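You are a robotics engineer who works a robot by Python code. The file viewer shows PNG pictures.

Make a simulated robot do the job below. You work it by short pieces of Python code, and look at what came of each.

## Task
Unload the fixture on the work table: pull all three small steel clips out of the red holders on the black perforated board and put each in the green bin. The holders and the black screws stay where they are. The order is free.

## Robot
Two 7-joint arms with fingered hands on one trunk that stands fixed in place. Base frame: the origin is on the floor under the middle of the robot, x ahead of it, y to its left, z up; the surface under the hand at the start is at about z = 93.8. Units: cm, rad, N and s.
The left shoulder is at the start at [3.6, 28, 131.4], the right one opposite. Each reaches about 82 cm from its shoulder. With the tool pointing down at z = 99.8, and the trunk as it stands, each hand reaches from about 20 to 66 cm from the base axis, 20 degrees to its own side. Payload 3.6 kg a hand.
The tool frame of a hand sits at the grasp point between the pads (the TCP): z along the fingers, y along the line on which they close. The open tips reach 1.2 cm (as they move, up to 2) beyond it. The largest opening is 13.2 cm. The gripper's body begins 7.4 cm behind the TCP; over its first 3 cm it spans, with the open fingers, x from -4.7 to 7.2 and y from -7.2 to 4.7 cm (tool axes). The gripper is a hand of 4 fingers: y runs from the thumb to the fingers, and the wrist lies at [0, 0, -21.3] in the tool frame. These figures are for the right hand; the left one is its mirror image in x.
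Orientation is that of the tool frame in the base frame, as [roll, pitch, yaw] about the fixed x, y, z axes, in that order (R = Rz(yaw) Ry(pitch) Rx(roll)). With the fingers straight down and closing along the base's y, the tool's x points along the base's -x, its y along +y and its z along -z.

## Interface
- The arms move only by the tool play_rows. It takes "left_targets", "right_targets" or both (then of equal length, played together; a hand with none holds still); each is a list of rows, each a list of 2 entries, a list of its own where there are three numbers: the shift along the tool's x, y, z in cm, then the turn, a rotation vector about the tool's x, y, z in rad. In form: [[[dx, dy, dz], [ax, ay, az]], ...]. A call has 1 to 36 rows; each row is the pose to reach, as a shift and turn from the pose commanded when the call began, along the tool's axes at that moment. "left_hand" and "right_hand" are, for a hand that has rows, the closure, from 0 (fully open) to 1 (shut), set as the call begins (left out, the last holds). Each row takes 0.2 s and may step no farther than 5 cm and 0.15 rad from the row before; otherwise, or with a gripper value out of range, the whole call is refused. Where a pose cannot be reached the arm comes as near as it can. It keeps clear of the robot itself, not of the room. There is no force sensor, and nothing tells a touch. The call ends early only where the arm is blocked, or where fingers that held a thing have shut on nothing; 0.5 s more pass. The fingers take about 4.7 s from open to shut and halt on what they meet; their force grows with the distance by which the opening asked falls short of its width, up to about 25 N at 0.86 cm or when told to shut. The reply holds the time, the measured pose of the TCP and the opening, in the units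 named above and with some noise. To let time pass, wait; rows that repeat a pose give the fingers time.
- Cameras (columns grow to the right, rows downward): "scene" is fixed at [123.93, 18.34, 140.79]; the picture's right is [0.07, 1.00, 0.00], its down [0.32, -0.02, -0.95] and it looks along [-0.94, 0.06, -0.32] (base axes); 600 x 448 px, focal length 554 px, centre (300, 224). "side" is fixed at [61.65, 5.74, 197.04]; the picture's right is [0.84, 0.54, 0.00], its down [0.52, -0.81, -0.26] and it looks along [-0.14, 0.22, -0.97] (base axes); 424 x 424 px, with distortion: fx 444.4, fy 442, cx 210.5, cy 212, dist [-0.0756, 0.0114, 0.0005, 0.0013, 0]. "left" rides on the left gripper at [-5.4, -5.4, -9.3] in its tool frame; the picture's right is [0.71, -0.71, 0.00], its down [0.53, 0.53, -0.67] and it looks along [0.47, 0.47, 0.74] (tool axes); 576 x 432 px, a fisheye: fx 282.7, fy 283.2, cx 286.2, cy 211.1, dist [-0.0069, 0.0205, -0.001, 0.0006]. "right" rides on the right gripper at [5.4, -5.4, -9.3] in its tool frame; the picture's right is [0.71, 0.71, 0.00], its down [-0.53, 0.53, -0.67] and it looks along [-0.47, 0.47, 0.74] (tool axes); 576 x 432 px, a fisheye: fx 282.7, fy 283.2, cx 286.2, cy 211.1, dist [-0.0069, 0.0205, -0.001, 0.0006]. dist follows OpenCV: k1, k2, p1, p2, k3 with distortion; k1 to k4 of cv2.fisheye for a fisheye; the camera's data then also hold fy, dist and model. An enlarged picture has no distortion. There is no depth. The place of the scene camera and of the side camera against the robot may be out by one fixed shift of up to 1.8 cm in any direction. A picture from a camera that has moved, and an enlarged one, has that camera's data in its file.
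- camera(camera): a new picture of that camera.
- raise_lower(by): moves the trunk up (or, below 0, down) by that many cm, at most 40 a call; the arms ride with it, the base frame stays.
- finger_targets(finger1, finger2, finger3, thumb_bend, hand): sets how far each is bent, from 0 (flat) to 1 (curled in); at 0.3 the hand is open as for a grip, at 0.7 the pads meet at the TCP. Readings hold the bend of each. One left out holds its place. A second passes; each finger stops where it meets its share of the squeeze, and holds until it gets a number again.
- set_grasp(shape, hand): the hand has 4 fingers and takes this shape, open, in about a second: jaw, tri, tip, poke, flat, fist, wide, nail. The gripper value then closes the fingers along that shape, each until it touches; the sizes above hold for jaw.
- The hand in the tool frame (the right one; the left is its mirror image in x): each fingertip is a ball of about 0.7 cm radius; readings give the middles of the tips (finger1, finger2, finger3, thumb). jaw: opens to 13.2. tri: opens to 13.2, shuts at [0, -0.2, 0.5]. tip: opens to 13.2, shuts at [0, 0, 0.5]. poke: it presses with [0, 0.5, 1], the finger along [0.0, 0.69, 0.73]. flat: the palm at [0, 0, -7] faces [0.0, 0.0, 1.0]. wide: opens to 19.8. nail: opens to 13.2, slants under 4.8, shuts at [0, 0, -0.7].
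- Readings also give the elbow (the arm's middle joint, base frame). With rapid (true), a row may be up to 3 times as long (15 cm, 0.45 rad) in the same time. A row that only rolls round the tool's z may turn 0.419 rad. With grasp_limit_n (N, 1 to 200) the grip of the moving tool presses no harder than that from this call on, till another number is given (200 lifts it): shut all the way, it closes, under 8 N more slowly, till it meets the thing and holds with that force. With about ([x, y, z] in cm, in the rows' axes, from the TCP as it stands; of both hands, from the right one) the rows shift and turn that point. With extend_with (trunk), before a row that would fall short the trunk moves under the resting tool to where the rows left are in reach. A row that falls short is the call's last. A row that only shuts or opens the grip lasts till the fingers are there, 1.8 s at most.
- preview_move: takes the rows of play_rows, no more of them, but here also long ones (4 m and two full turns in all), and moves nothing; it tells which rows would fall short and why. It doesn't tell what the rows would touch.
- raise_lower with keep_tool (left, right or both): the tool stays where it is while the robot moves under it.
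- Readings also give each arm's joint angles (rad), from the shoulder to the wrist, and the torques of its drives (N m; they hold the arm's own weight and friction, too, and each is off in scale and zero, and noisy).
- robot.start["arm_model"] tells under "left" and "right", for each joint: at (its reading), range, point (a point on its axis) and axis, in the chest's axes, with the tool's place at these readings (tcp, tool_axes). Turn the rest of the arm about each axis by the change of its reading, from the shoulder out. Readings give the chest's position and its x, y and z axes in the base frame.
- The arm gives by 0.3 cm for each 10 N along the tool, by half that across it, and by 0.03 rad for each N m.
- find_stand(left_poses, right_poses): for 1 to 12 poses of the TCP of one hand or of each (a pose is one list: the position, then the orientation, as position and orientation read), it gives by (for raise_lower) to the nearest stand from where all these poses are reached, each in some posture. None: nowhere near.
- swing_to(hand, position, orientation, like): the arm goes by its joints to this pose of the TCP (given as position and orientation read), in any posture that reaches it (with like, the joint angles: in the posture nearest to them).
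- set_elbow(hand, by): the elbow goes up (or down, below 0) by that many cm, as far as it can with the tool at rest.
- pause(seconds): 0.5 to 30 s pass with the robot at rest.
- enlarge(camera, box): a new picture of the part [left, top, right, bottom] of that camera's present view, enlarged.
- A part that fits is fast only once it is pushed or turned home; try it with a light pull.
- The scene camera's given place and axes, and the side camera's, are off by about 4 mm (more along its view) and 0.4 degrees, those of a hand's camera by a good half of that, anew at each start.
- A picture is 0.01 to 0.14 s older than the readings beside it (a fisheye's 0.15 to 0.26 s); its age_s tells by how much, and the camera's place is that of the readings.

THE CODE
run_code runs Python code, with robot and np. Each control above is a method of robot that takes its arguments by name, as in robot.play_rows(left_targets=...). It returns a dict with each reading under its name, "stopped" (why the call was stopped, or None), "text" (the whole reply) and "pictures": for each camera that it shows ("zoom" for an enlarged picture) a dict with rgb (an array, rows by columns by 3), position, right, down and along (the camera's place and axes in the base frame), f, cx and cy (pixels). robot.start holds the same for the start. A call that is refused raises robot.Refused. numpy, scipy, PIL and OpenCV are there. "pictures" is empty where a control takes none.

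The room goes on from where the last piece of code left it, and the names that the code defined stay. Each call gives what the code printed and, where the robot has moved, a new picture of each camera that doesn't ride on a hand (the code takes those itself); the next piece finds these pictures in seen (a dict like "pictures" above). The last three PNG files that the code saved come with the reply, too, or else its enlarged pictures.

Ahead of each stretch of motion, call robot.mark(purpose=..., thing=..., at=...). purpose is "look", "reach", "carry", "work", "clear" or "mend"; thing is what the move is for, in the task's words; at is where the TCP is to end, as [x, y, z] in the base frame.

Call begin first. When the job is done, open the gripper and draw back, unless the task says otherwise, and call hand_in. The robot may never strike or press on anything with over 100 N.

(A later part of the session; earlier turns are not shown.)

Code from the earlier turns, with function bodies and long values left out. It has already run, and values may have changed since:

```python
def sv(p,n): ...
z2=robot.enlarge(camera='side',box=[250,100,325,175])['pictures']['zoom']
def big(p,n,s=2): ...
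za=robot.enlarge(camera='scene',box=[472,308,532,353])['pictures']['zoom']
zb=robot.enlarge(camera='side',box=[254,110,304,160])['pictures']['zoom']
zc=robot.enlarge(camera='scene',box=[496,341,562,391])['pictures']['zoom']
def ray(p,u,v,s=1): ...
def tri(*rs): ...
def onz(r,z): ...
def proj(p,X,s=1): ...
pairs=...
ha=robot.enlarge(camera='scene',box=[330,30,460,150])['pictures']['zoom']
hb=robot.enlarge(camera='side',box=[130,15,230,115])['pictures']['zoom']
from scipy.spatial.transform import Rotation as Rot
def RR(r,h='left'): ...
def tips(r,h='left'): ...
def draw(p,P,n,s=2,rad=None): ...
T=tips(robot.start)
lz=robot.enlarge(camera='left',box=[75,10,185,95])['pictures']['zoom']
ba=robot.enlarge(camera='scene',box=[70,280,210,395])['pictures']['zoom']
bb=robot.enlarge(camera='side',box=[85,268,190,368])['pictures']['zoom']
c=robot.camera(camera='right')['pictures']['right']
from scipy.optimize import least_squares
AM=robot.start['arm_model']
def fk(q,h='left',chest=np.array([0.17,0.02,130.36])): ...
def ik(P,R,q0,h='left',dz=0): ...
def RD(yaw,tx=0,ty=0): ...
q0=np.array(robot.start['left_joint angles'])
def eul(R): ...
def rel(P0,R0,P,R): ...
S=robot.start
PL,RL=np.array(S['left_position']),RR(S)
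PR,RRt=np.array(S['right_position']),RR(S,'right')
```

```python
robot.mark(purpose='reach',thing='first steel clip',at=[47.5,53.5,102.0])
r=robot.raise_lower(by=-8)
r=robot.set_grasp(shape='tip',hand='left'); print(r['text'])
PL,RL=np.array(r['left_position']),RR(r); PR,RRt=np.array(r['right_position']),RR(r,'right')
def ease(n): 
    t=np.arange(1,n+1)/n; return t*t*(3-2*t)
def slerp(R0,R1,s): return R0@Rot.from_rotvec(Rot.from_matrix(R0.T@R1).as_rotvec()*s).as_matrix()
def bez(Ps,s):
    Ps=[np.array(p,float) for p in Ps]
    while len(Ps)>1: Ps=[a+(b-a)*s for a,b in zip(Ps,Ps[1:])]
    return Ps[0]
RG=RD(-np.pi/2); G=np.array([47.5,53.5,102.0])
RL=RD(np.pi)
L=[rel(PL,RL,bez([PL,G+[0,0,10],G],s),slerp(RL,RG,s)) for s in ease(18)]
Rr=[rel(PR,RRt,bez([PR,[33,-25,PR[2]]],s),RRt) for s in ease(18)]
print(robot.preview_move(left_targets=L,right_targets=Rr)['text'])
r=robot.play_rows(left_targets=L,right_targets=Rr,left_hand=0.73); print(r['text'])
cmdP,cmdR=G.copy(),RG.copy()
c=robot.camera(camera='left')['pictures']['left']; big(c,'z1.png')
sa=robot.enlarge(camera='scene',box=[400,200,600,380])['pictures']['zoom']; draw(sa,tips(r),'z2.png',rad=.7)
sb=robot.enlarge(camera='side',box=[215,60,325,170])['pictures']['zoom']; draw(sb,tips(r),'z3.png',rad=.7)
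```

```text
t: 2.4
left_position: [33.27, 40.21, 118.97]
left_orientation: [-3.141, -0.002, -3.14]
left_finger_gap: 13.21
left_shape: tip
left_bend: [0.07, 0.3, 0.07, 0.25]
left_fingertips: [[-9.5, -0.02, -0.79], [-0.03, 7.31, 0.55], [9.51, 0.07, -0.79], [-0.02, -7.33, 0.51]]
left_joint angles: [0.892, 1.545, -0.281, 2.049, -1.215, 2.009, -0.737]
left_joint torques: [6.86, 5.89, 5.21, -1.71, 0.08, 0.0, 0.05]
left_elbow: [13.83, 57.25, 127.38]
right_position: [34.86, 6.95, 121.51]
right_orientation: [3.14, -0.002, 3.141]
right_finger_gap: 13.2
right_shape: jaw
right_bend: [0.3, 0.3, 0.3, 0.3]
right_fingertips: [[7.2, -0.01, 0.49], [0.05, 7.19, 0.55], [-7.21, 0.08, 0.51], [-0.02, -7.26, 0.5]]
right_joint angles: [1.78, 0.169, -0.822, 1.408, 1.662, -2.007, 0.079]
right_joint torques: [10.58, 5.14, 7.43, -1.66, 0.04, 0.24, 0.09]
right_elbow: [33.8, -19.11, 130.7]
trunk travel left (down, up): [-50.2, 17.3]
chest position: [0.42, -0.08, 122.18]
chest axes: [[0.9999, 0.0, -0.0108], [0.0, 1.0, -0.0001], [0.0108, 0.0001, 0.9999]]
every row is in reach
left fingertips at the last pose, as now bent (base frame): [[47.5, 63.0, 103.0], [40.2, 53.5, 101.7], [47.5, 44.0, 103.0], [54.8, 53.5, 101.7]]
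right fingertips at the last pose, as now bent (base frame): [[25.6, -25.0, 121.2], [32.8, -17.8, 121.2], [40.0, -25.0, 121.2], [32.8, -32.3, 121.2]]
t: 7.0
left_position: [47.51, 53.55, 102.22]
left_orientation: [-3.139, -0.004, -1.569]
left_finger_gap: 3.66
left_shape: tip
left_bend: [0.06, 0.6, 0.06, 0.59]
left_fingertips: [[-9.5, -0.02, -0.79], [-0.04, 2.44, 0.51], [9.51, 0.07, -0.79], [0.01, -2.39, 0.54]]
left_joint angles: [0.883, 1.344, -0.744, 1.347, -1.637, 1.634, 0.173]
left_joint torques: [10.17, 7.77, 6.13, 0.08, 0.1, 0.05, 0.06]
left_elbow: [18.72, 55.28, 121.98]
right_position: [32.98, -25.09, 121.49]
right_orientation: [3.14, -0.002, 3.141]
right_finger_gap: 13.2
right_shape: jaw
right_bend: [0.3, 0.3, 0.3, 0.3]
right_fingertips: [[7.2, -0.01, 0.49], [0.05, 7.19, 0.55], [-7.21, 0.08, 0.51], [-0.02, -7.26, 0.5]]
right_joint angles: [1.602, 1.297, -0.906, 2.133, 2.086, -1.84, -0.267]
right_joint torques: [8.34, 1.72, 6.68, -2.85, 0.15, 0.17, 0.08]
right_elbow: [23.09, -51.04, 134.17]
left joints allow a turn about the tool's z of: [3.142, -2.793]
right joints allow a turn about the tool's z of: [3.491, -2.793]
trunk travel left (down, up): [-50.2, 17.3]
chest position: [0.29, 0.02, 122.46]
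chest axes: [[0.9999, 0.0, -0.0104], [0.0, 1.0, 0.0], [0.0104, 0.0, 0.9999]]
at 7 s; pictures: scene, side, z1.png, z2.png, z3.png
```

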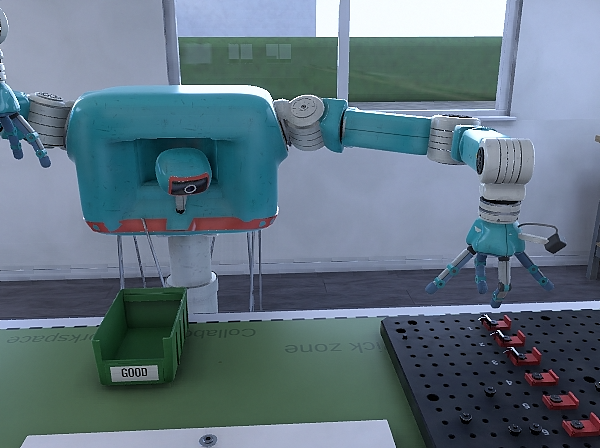

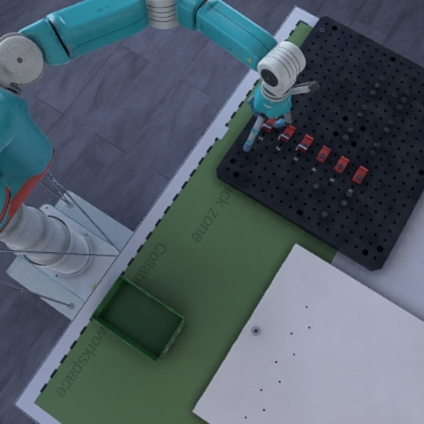

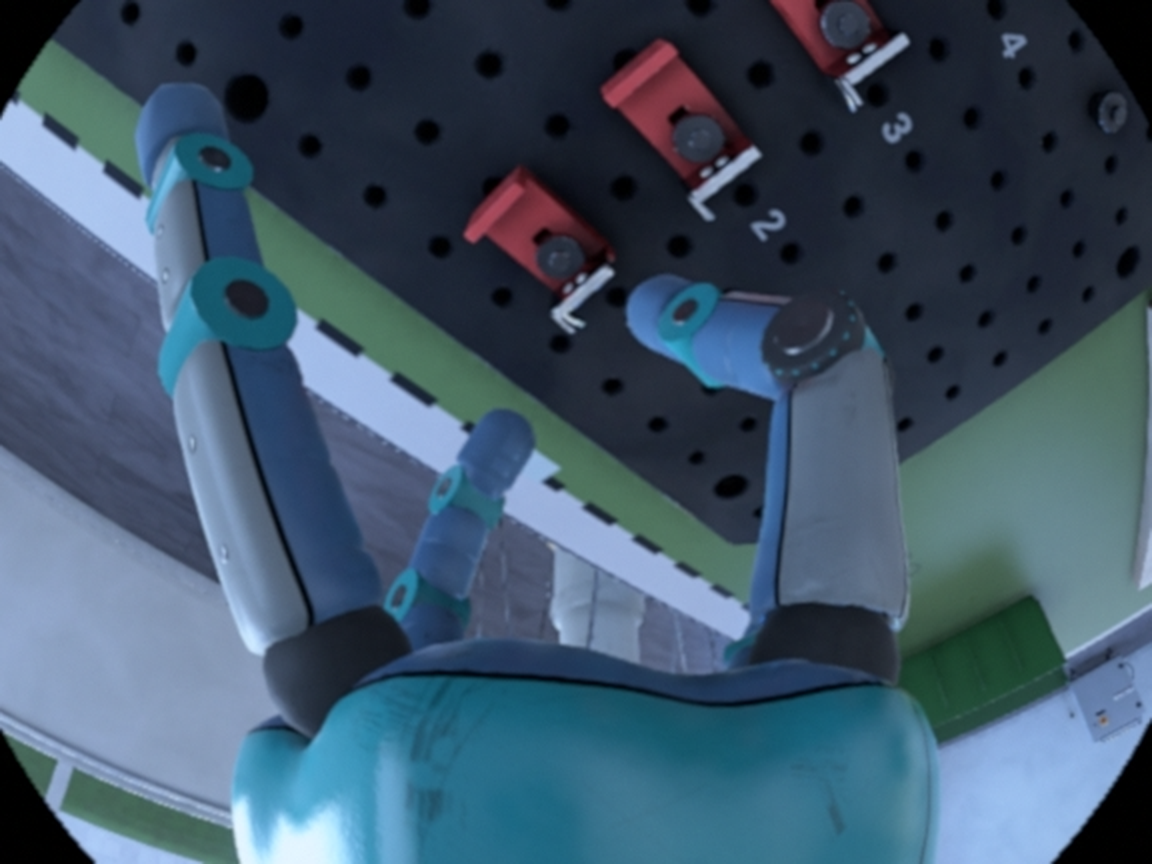

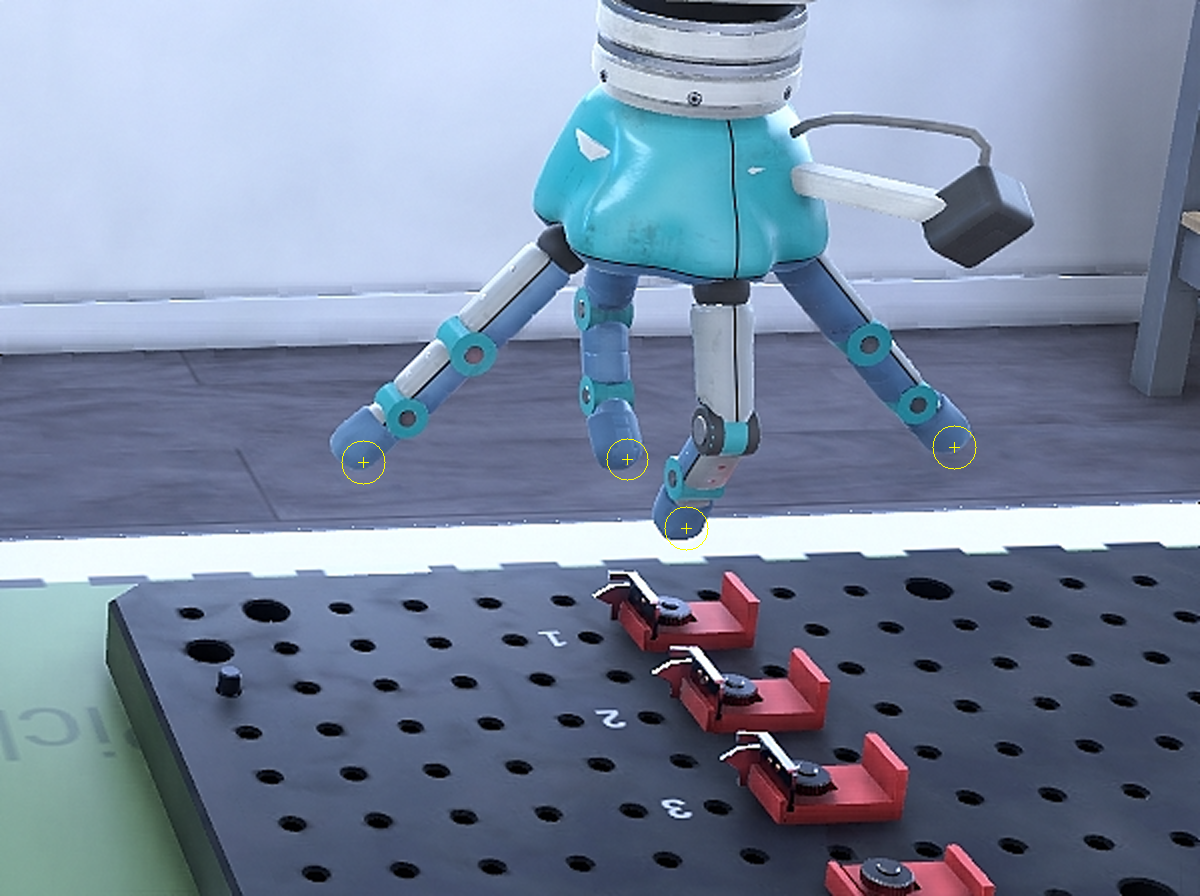

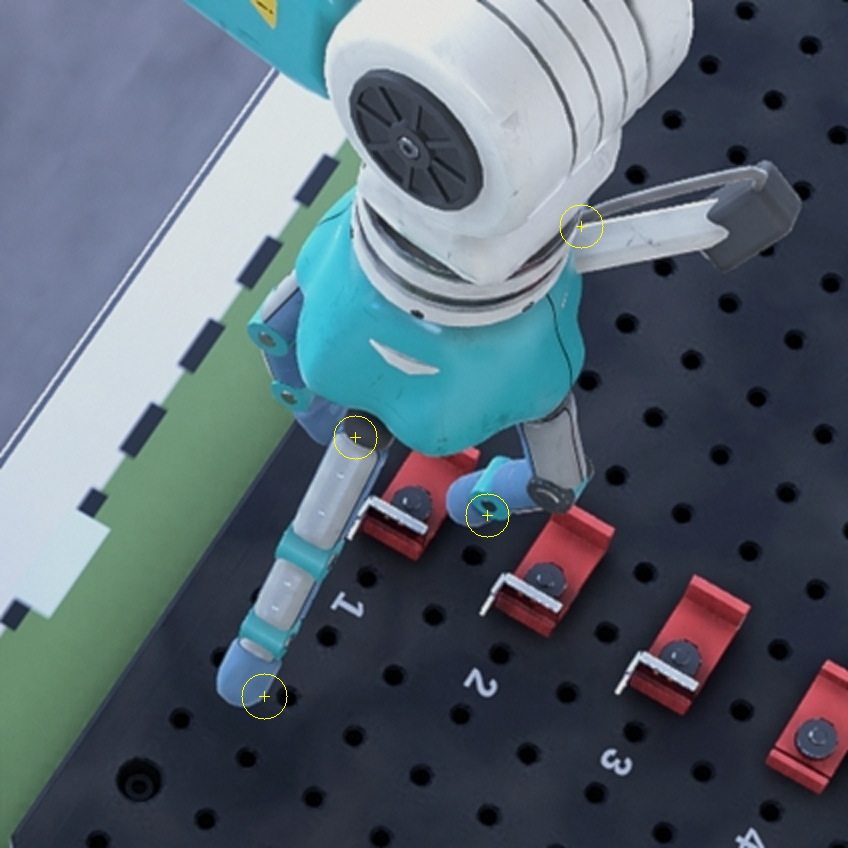

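```python
l1=robot.enlarge(camera='left',box=[220,75,380,255])['pictures']['zoom']; draw(l1,tips(r)[[1,3]],'z1.png',rad=.7)
l2=robot.enlarge(camera='left',box=[295,5,465,125])['pictures']['zoom']; big(l2,'z2.png')
s1=robot.enlarge(camera='scene',box=[455,270,535,340])['pictures']['zoom']; big(s1,'z3.png')
T=tips(r);print(T)
print('thumb',tri(ray(sa,679,516,2),ray(sb,469,501,2)),T[3]); print('f3',tri(ray(sa,356,446,2),ray(sb,243,682,2)),T[2]); print('f2',tri(ray(sa,617,445,2),ray(sb,333,422,2)),T[1])
print(l1['position'])
```

```text
[[ 47.51  63.05 102.97]
 [ 45.07  53.58 101.7 ]
 [ 47.46  44.04 103.05]
 [ 49.9   53.54 101.69]]
thumb (array([ 49.2 ,  53.61, 101.74]), [0.0, 0.0]) [ 49.9   53.54 101.69]
f3 (array([ 46.71,  44.02, 103.25]), [0.02, 0.02]) [ 47.46  44.04 103.05]
f2 (array([ 44.24,  53.57, 101.82]), [0.02, 0.02]) [ 45.07  53.58 101.7 ]
[ 52.85  58.79 111.48]
at 7 s; pictures: z1.png, z2.png, z3.png
```

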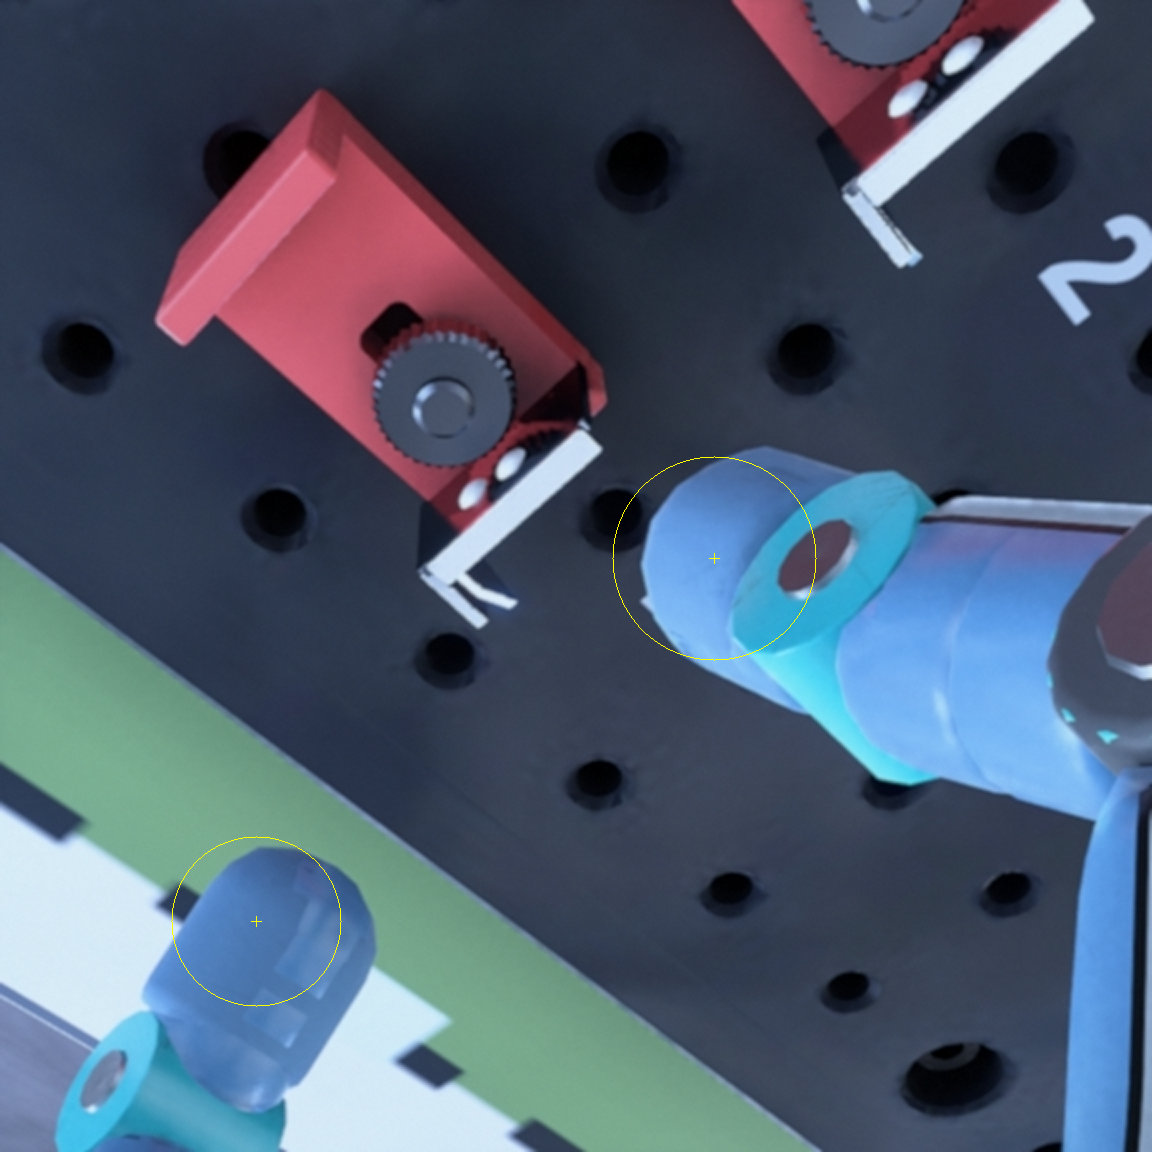

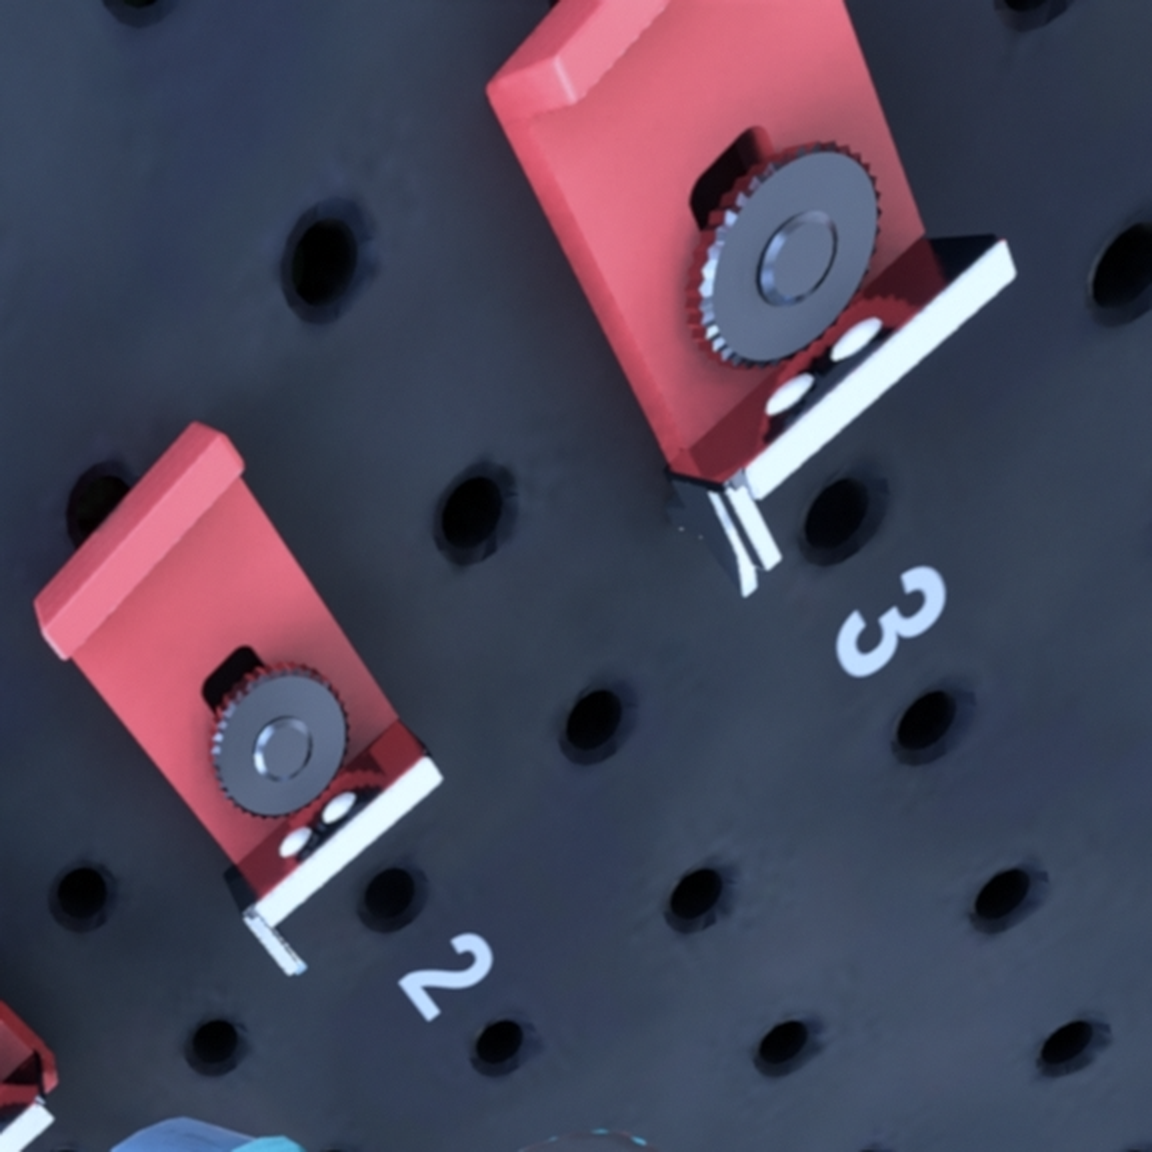

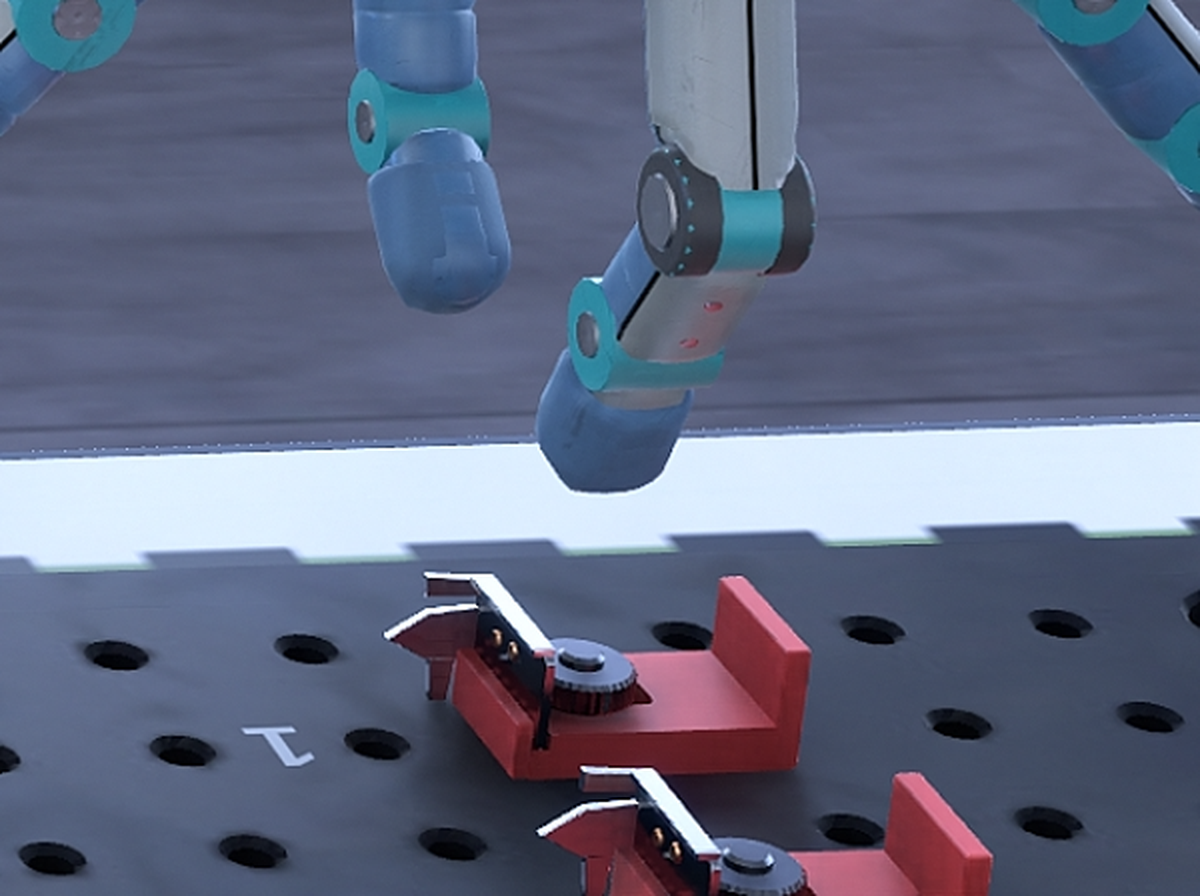

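```python
off=np.array([0.76,-0.02,-0.12])
for k,p,uv,z in [('c1 near',l1,(591,440),98.0),('c1 far',l1,(438,575),98.0),('screw1',l1,(443,408),97.45),('c2 near',l2,(435,768),98.05),('c2 far',l2,(262,916),98.05),('screw2',l2,(283,750),97.5),('c3 near',l2,(1010,257),98.05),('c3 far',l2,(752,484),98.05),('screw3',l2,(800,257),97.5),('thumb',l1,(745,552),101.69),('f2',l1,(283,930),101.7)]:
    print(k,onz(ray(p,*uv,2),z))
print('c3',tri(ray(zc,404,246,2),ray(z2,318,277)),tri(ray(zc,298,113,2),ray(z2,277,255)))
for k,a,b in [('c2 near',(435,768),(580,594)),('c2 far',(262,916),(684,680)),('screw2',(283,750),(625,667)),('c3 near',(1010,257),(296,357)),('screw3',(800,257),(358,449))]:
    print(k,tri(ray(l2,*a,2),ray(lz,*b,2)))
# side finger joints in tool frame (plane x=const)
def onx(rr,x): o,d=rr; return o+d*(x-o[0])/d[0]
for uv in [(356,446),(407,417),(474,354),(570,250),(380,462),(440,397),(500,345),(575,275)]:
    print(uv,onx(ray(sa,*uv,2),47.5-.76)+off-np.array(r['left_position']))
```

```text
c1 near [48.78 53.27 98.  ]
c1 far [46.82 53.28 98.  ]
screw1 [47.87 54.24 97.45]
c2 near [53.76 53.27 98.05]
c2 far [51.8  53.32 98.05]
screw2 [52.84 54.24 97.5 ]
c3 near [58.73 53.28 98.05]
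c3 far [56.77 53.29 98.05]
screw3 [57.79 54.23 97.5 ]
thumb [ 50.08  53.43 101.69]
f2 [ 45.15  53.36 101.7 ]
c3 (array([58.15, 53.68, 98.3 ]), [0.06, 0.06]) (array([56.16, 53.66, 98.27]), [0.02, 0.02])
c2 near (array([53.57, 53.43, 98.23]), [0.19, 0.19])
c2 far (array([51.6 , 53.44, 98.11]), [0.23, 0.23])
screw2 (array([52.68, 54.35, 97.63]), [0.17, 0.17])
c3 near (array([58.46, 53.42, 98.3 ]), [0.15, 0.15])
screw3 (array([57.55, 54.36, 97.76]), [0.14, 0.14])
(356, 446) [-0.01 -9.54  0.93]
(407, 417) [-0.01 -7.99  1.88]
(474, 354) [-0.01 -6.03  3.97]
(570, 250) [-0.01 -3.32  7.37]
(380, 462) [-0.01 -8.72  0.35]
(440, 397) [-0.01 -6.99  2.53]
(500, 345) [-0.01 -5.23  4.25]
(575, 275) [-0.01 -3.08  6.53]
at 7 s; pictures: none, as the robot has not moved
```

```python
cmdP=np.array([47.5,53.55,102.2])
def go(path,n,R=None,**kw):
    global cmdP,cmdR
    R=cmdR if R is None else R
    rows=[rel(cmdP,cmdR,bez([cmdP]+list(path),s),slerp(cmdR,R,s)) for s in ease(n)]
    r=robot.play_rows(left_targets=rows,**kw)
    cmdP,cmdR=np.array(path[-1],float),R
    show(r); return r
def show(r): print({k:r[k] for k in ('stopped','t','left_position','left_orientation','left_finger_gap','left_fingertips','left_joint angles','left_joint torques')})
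robot.mark(purpose='reach',thing='first steel clip',at=[47.78,53.62,98.25])
r=go([[47.78,53.62,100.5],[47.78,53.62,98.25]],6)
print(tips(r))
l1=robot.enlarge(camera='left',box=[220,115,360,255])['pictures']['zoom']; big(l1,'z1.png')
s1=robot.enlarge(camera='scene',box=[460,292,530,352])['pictures']['zoom']; big(s1,'z2.png')
d1=robot.enlarge(camera='side',box=[240,100,295,155])['pictures']['zoom']; big(d1,'z3.png')
```

```text
{'stopped': None, 't': 8.5, 'left_position': [47.73, 53.48, 98.17], 'left_orientation': [-3.139, -0.004, -1.569], 'left_finger_gap': 3.66, 'left_fingertips': [[-9.5, -0.02, -0.79], [-0.04, 2.44, 0.51], [9.51, 0.07, -0.79], [0.01, -2.39, 0.54]], 'left_joint angles': [0.836, 1.304, -0.766, 1.321, -1.667, 1.56, 0.162], 'left_joint torques': [9.6, 7.27, 5.72, -0.15, -0.05, -0.09, 0.02]}
[[47.73 62.98 98.92]
 [45.29 53.51 97.65]
 [47.68 43.97 99.  ]
 [50.12 53.47 97.64]]
at 9 s; pictures: scene, side, z1.png, z2.png, z3.png
```

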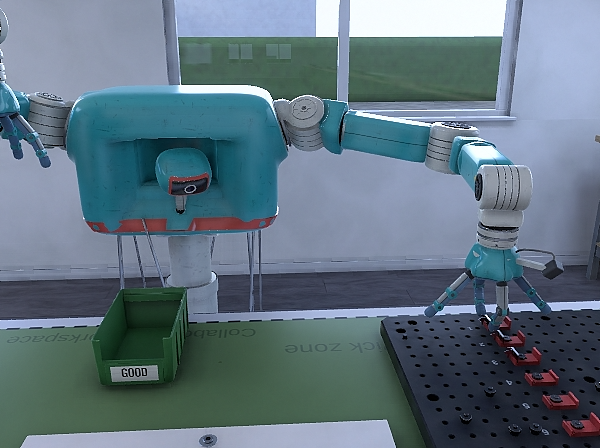

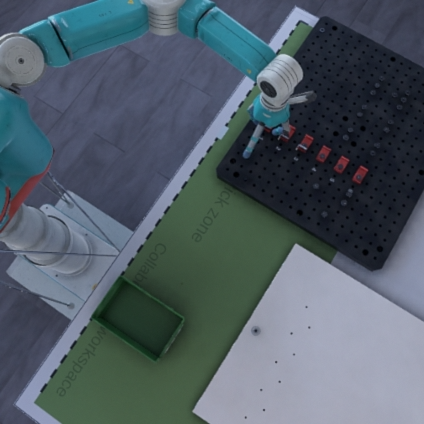

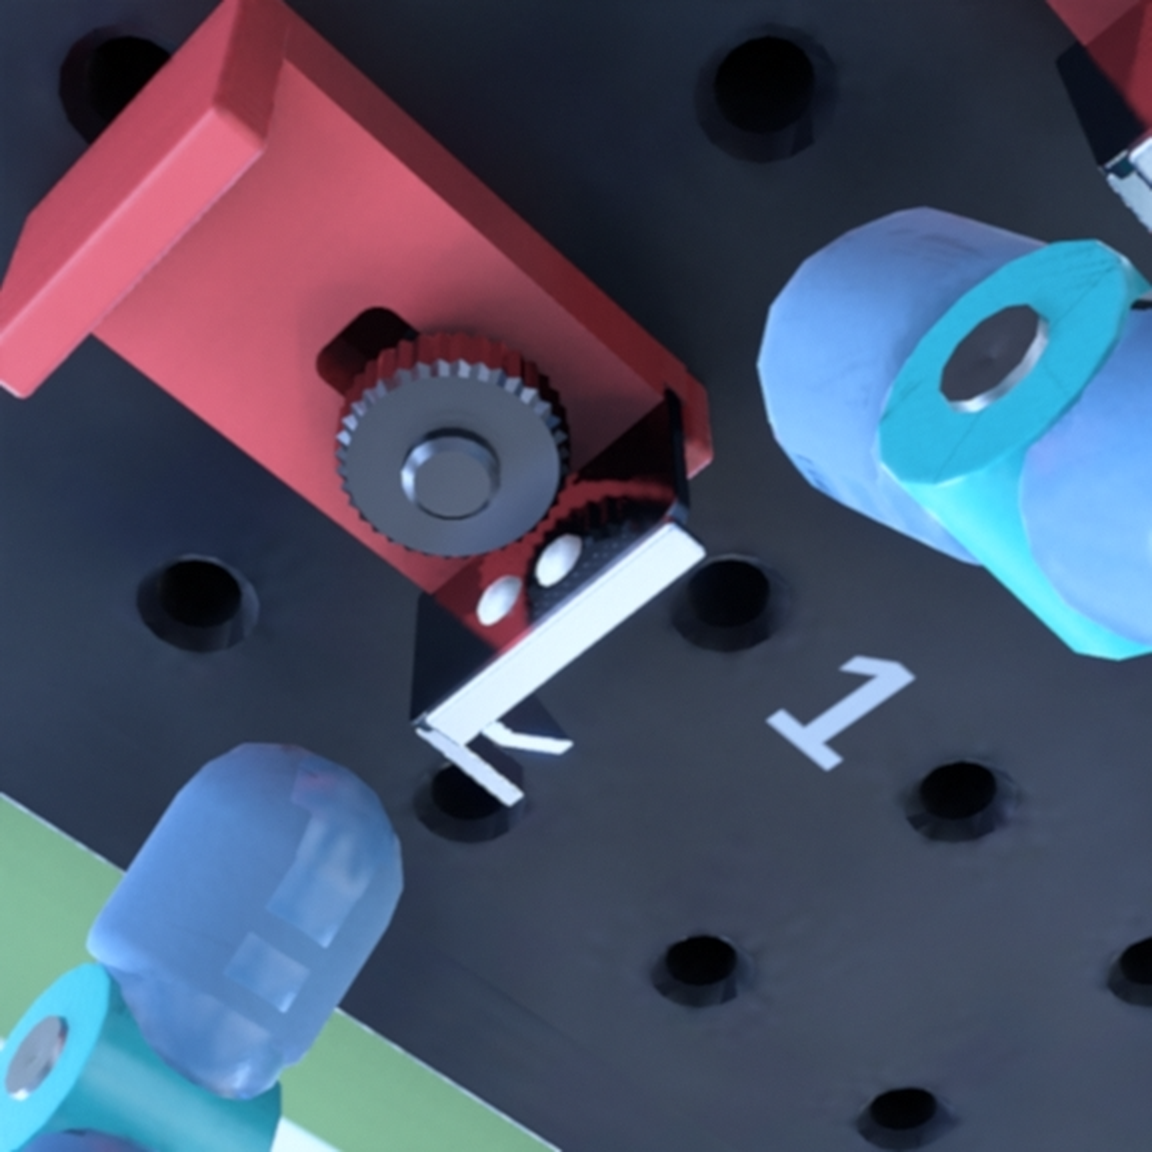

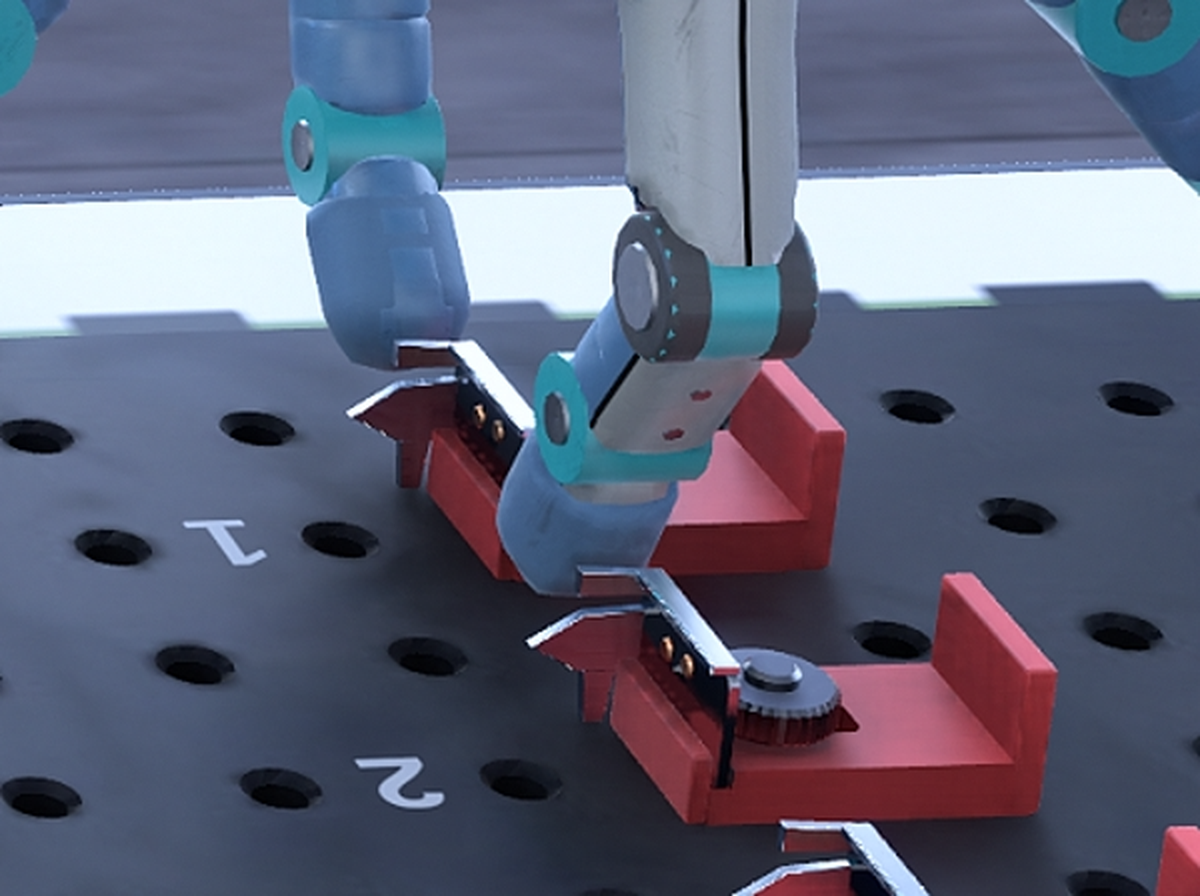

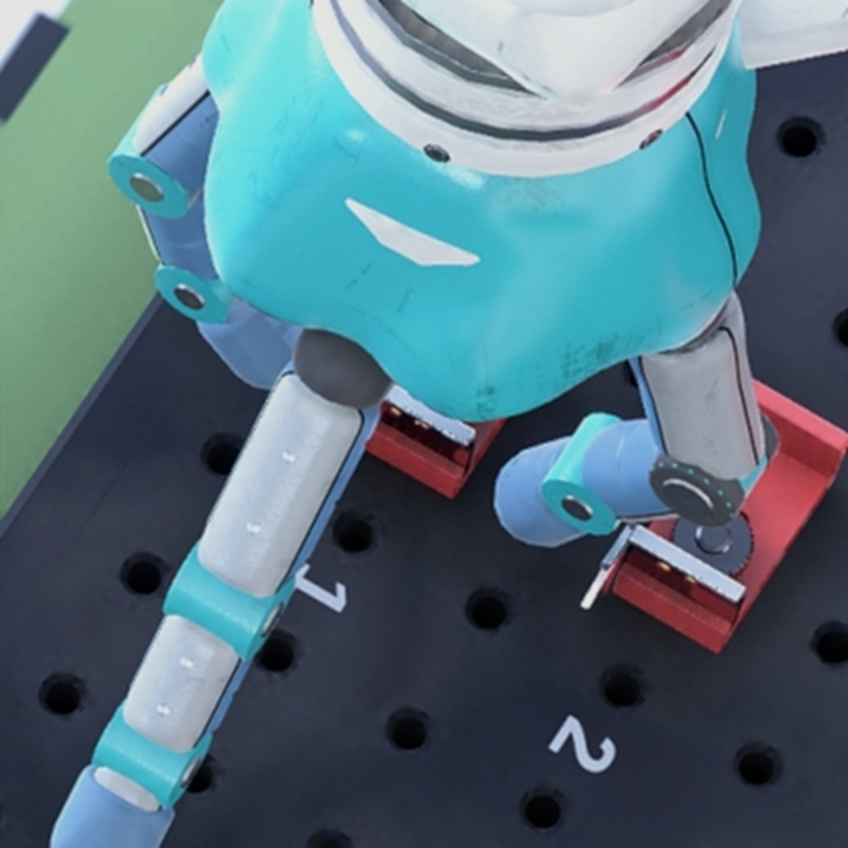

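```python
print('thumb cap',tri(ray(s1,556,416,2),ray(d1,577,507,2)),'f2 cap',tri(ray(s1,303,144,2),ray(d1,188,296,2)))
print('thumb midcap',tri(ray(s1,636,286,2),ray(d1,686,496,2)))
print('thumb',tri(ray(s1,575,522,2),ray(d1,541,502,2)),'f2',tri(ray(s1,395,297,2),ray(d1,270,343,2)))
X=tri(ray(s1,636,286,2),ray(d1,686,496,2))[0]
for uv in [(636,286),(716,288)]: print(onx(ray(s1,*uv,2),X[0]))
X=tri(ray(s1,303,144,2),ray(d1,188,296,2))[0]
for uv in [(303,144),(363,146)]: print(onx(ray(s1,*uv,2),X[0]))
# hand cam pose in the fixed cameras' frame from known points
obj=np.array([[48.07,53.75,98.12],[46.09,53.72,98.14],[46.01,52.63,97.26],[47.11,54.66,97.56],[48.14,57.12,98.06],[48.19,56.8,97.03]])
uv=[(688,537),(440,732),(570,746),(449,480),(217,105),(286,62)]
for X,u in zip(obj,uv): print(onz(ray(l1,*u,2),X[2]-.12)-X)
print(onz(ray(l1,885,372,2),97.65),onz(ray(l1,295,850,2),97.65))
```

```text
thumb cap (array([50.27, 52.94, 99.55]), [0.03, 0.03]) f2 cap (array([43.12, 52.99, 99.05]), [0.01, 0.01])
thumb midcap (array([ 51.86,  52.86, 101.88]), [0.04, 0.04])
thumb (array([49.55, 53.57, 97.88]), [0.03, 0.03]) f2 (array([44.44, 53.63, 97.81]), [0.03, 0.03])
[ 51.86  52.82 101.87]
[ 51.86  53.65 101.81]
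[43.12 52.98 99.05]
[43.12 53.67 99.  ]
[ 0.77 -0.29 -0.12]
[ 0.83 -0.24 -0.12]
[ 0.84 -0.31 -0.12]
[ 0.81 -0.28 -0.12]
[ 0.78 -0.33 -0.12]
[ 0.71 -0.33 -0.12]
[50.13 53.31 97.65] [45.33 53.25 97.65]
at 9 s; pictures: none, as the robot has not moved
```

```python
def shut(P,n=5,lim=15):
    global cmdP
    r=robot.play_rows(left_targets=[rel(cmdP,cmdR,P,cmdR)]*n,left_hand=1.0,grasp_limit_n=lim); cmdP=np.array(P,float); show(r); return r
def look(sbox=[460,292,530,352]):
    global l1,s1
    l1=robot.enlarge(camera='left',box=[220,115,360,255])['pictures']['zoom']; big(l1,'z1.png')
    s1=robot.enlarge(camera='scene',box=sbox)['pictures']['zoom']; big(s1,'z2.png')
P=cmdP+[0.05,0.17,-0.06]
robot.mark(purpose='reach',thing='first steel clip',at=list(P))
r=shut(P); look()
```

```text
{'stopped': None, 't': 10.0, 'left_position': [47.84, 53.57, 98.04], 'left_orientation': [-3.141, -0.003, -1.572], 'left_finger_gap': 1.99, 'left_fingertips': [[-9.12, -0.03, -0.43], [0.04, 1.34, 0.41], [9.11, 0.02, -0.46], [-0.01, -1.37, 0.43]], 'left_joint angles': [0.836, 1.3, -0.768, 1.312, -1.667, 1.557, 0.154], 'left_joint torques': [9.65, 8.95, 6.07, -0.9, -0.78, -0.07, 0.12]}
at 10 s; pictures: scene, side, z1.png, z2.png
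```

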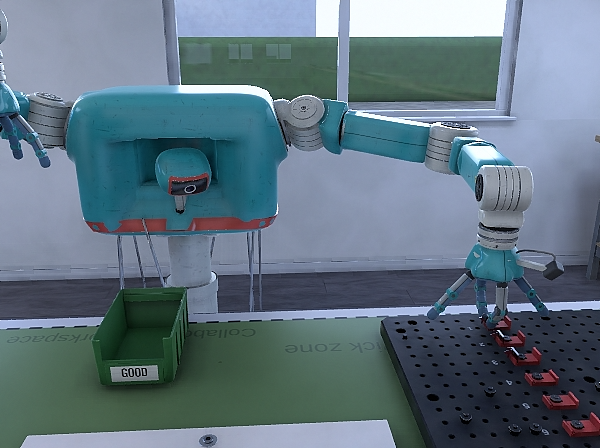

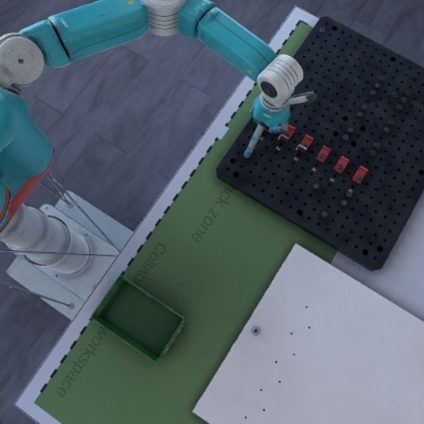

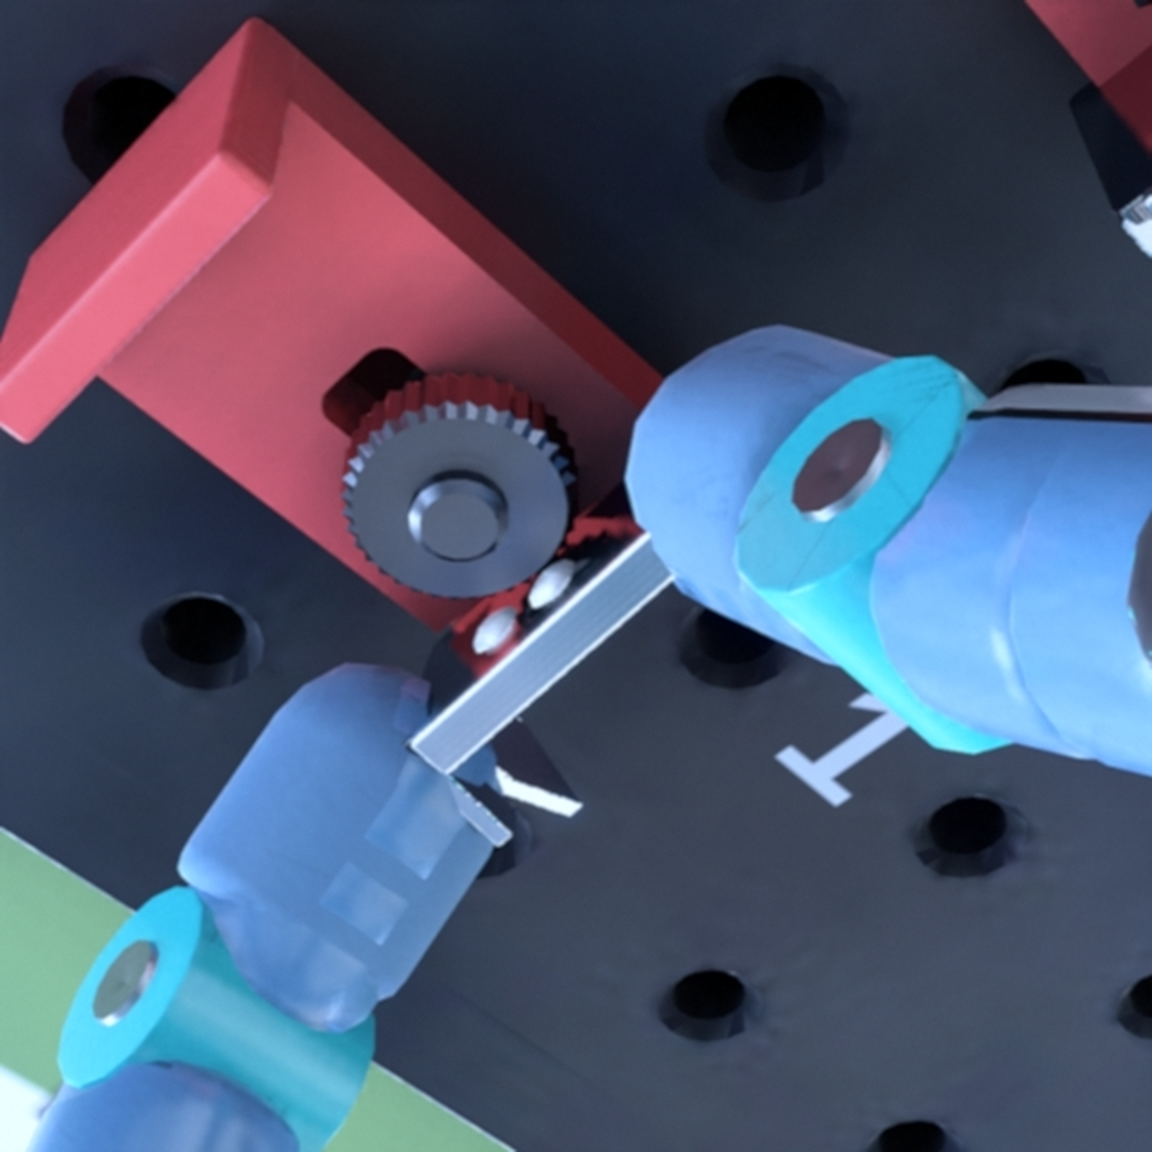

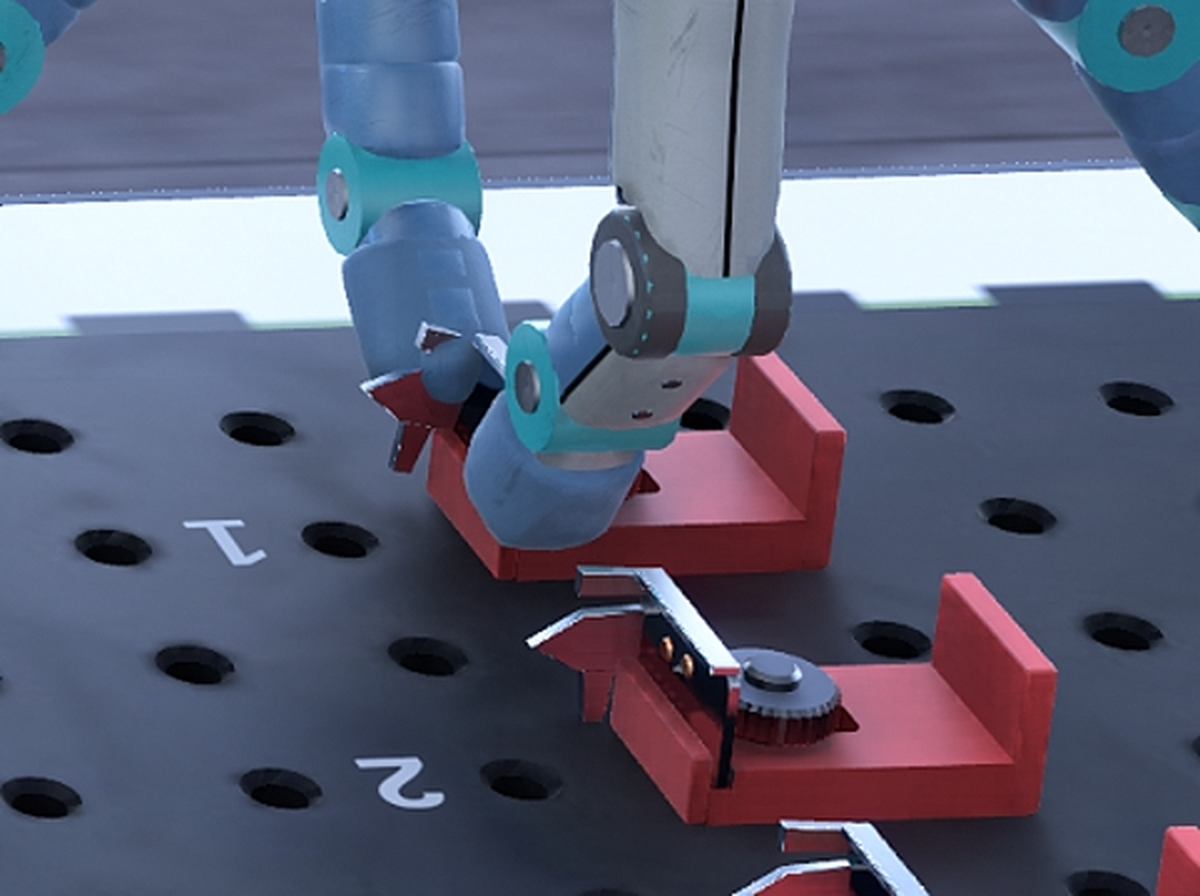

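```python
robot.mark(purpose='work',thing='first steel clip',at=[47.83,53.62,101.2])
r=go([[47.83,53.6,98.3],[47.83,53.62,99.2],[47.83,53.62,101.2]],7); look([460,280,535,345])
```

```text
{'stopped': None, 't': 11.9, 'left_position': [47.82, 53.65, 101.1], 'left_orientation': [-3.14, -0.003, -1.571], 'left_finger_gap': 0.93, 'left_fingertips': [[-7.58, -0.08, 0.3], [0.03, 0.46, 0.09], [7.58, -0.05, 0.33], [0.04, -0.57, 0.24]], 'left_joint angles': [0.878, 1.328, -0.754, 1.326, -1.648, 1.616, 0.162], 'left_joint torques': [9.98, 7.25, 5.85, -0.14, 0.01, -0.04, 0.04]}
at 12 s; pictures: scene, side, z1.png, z2.png
```

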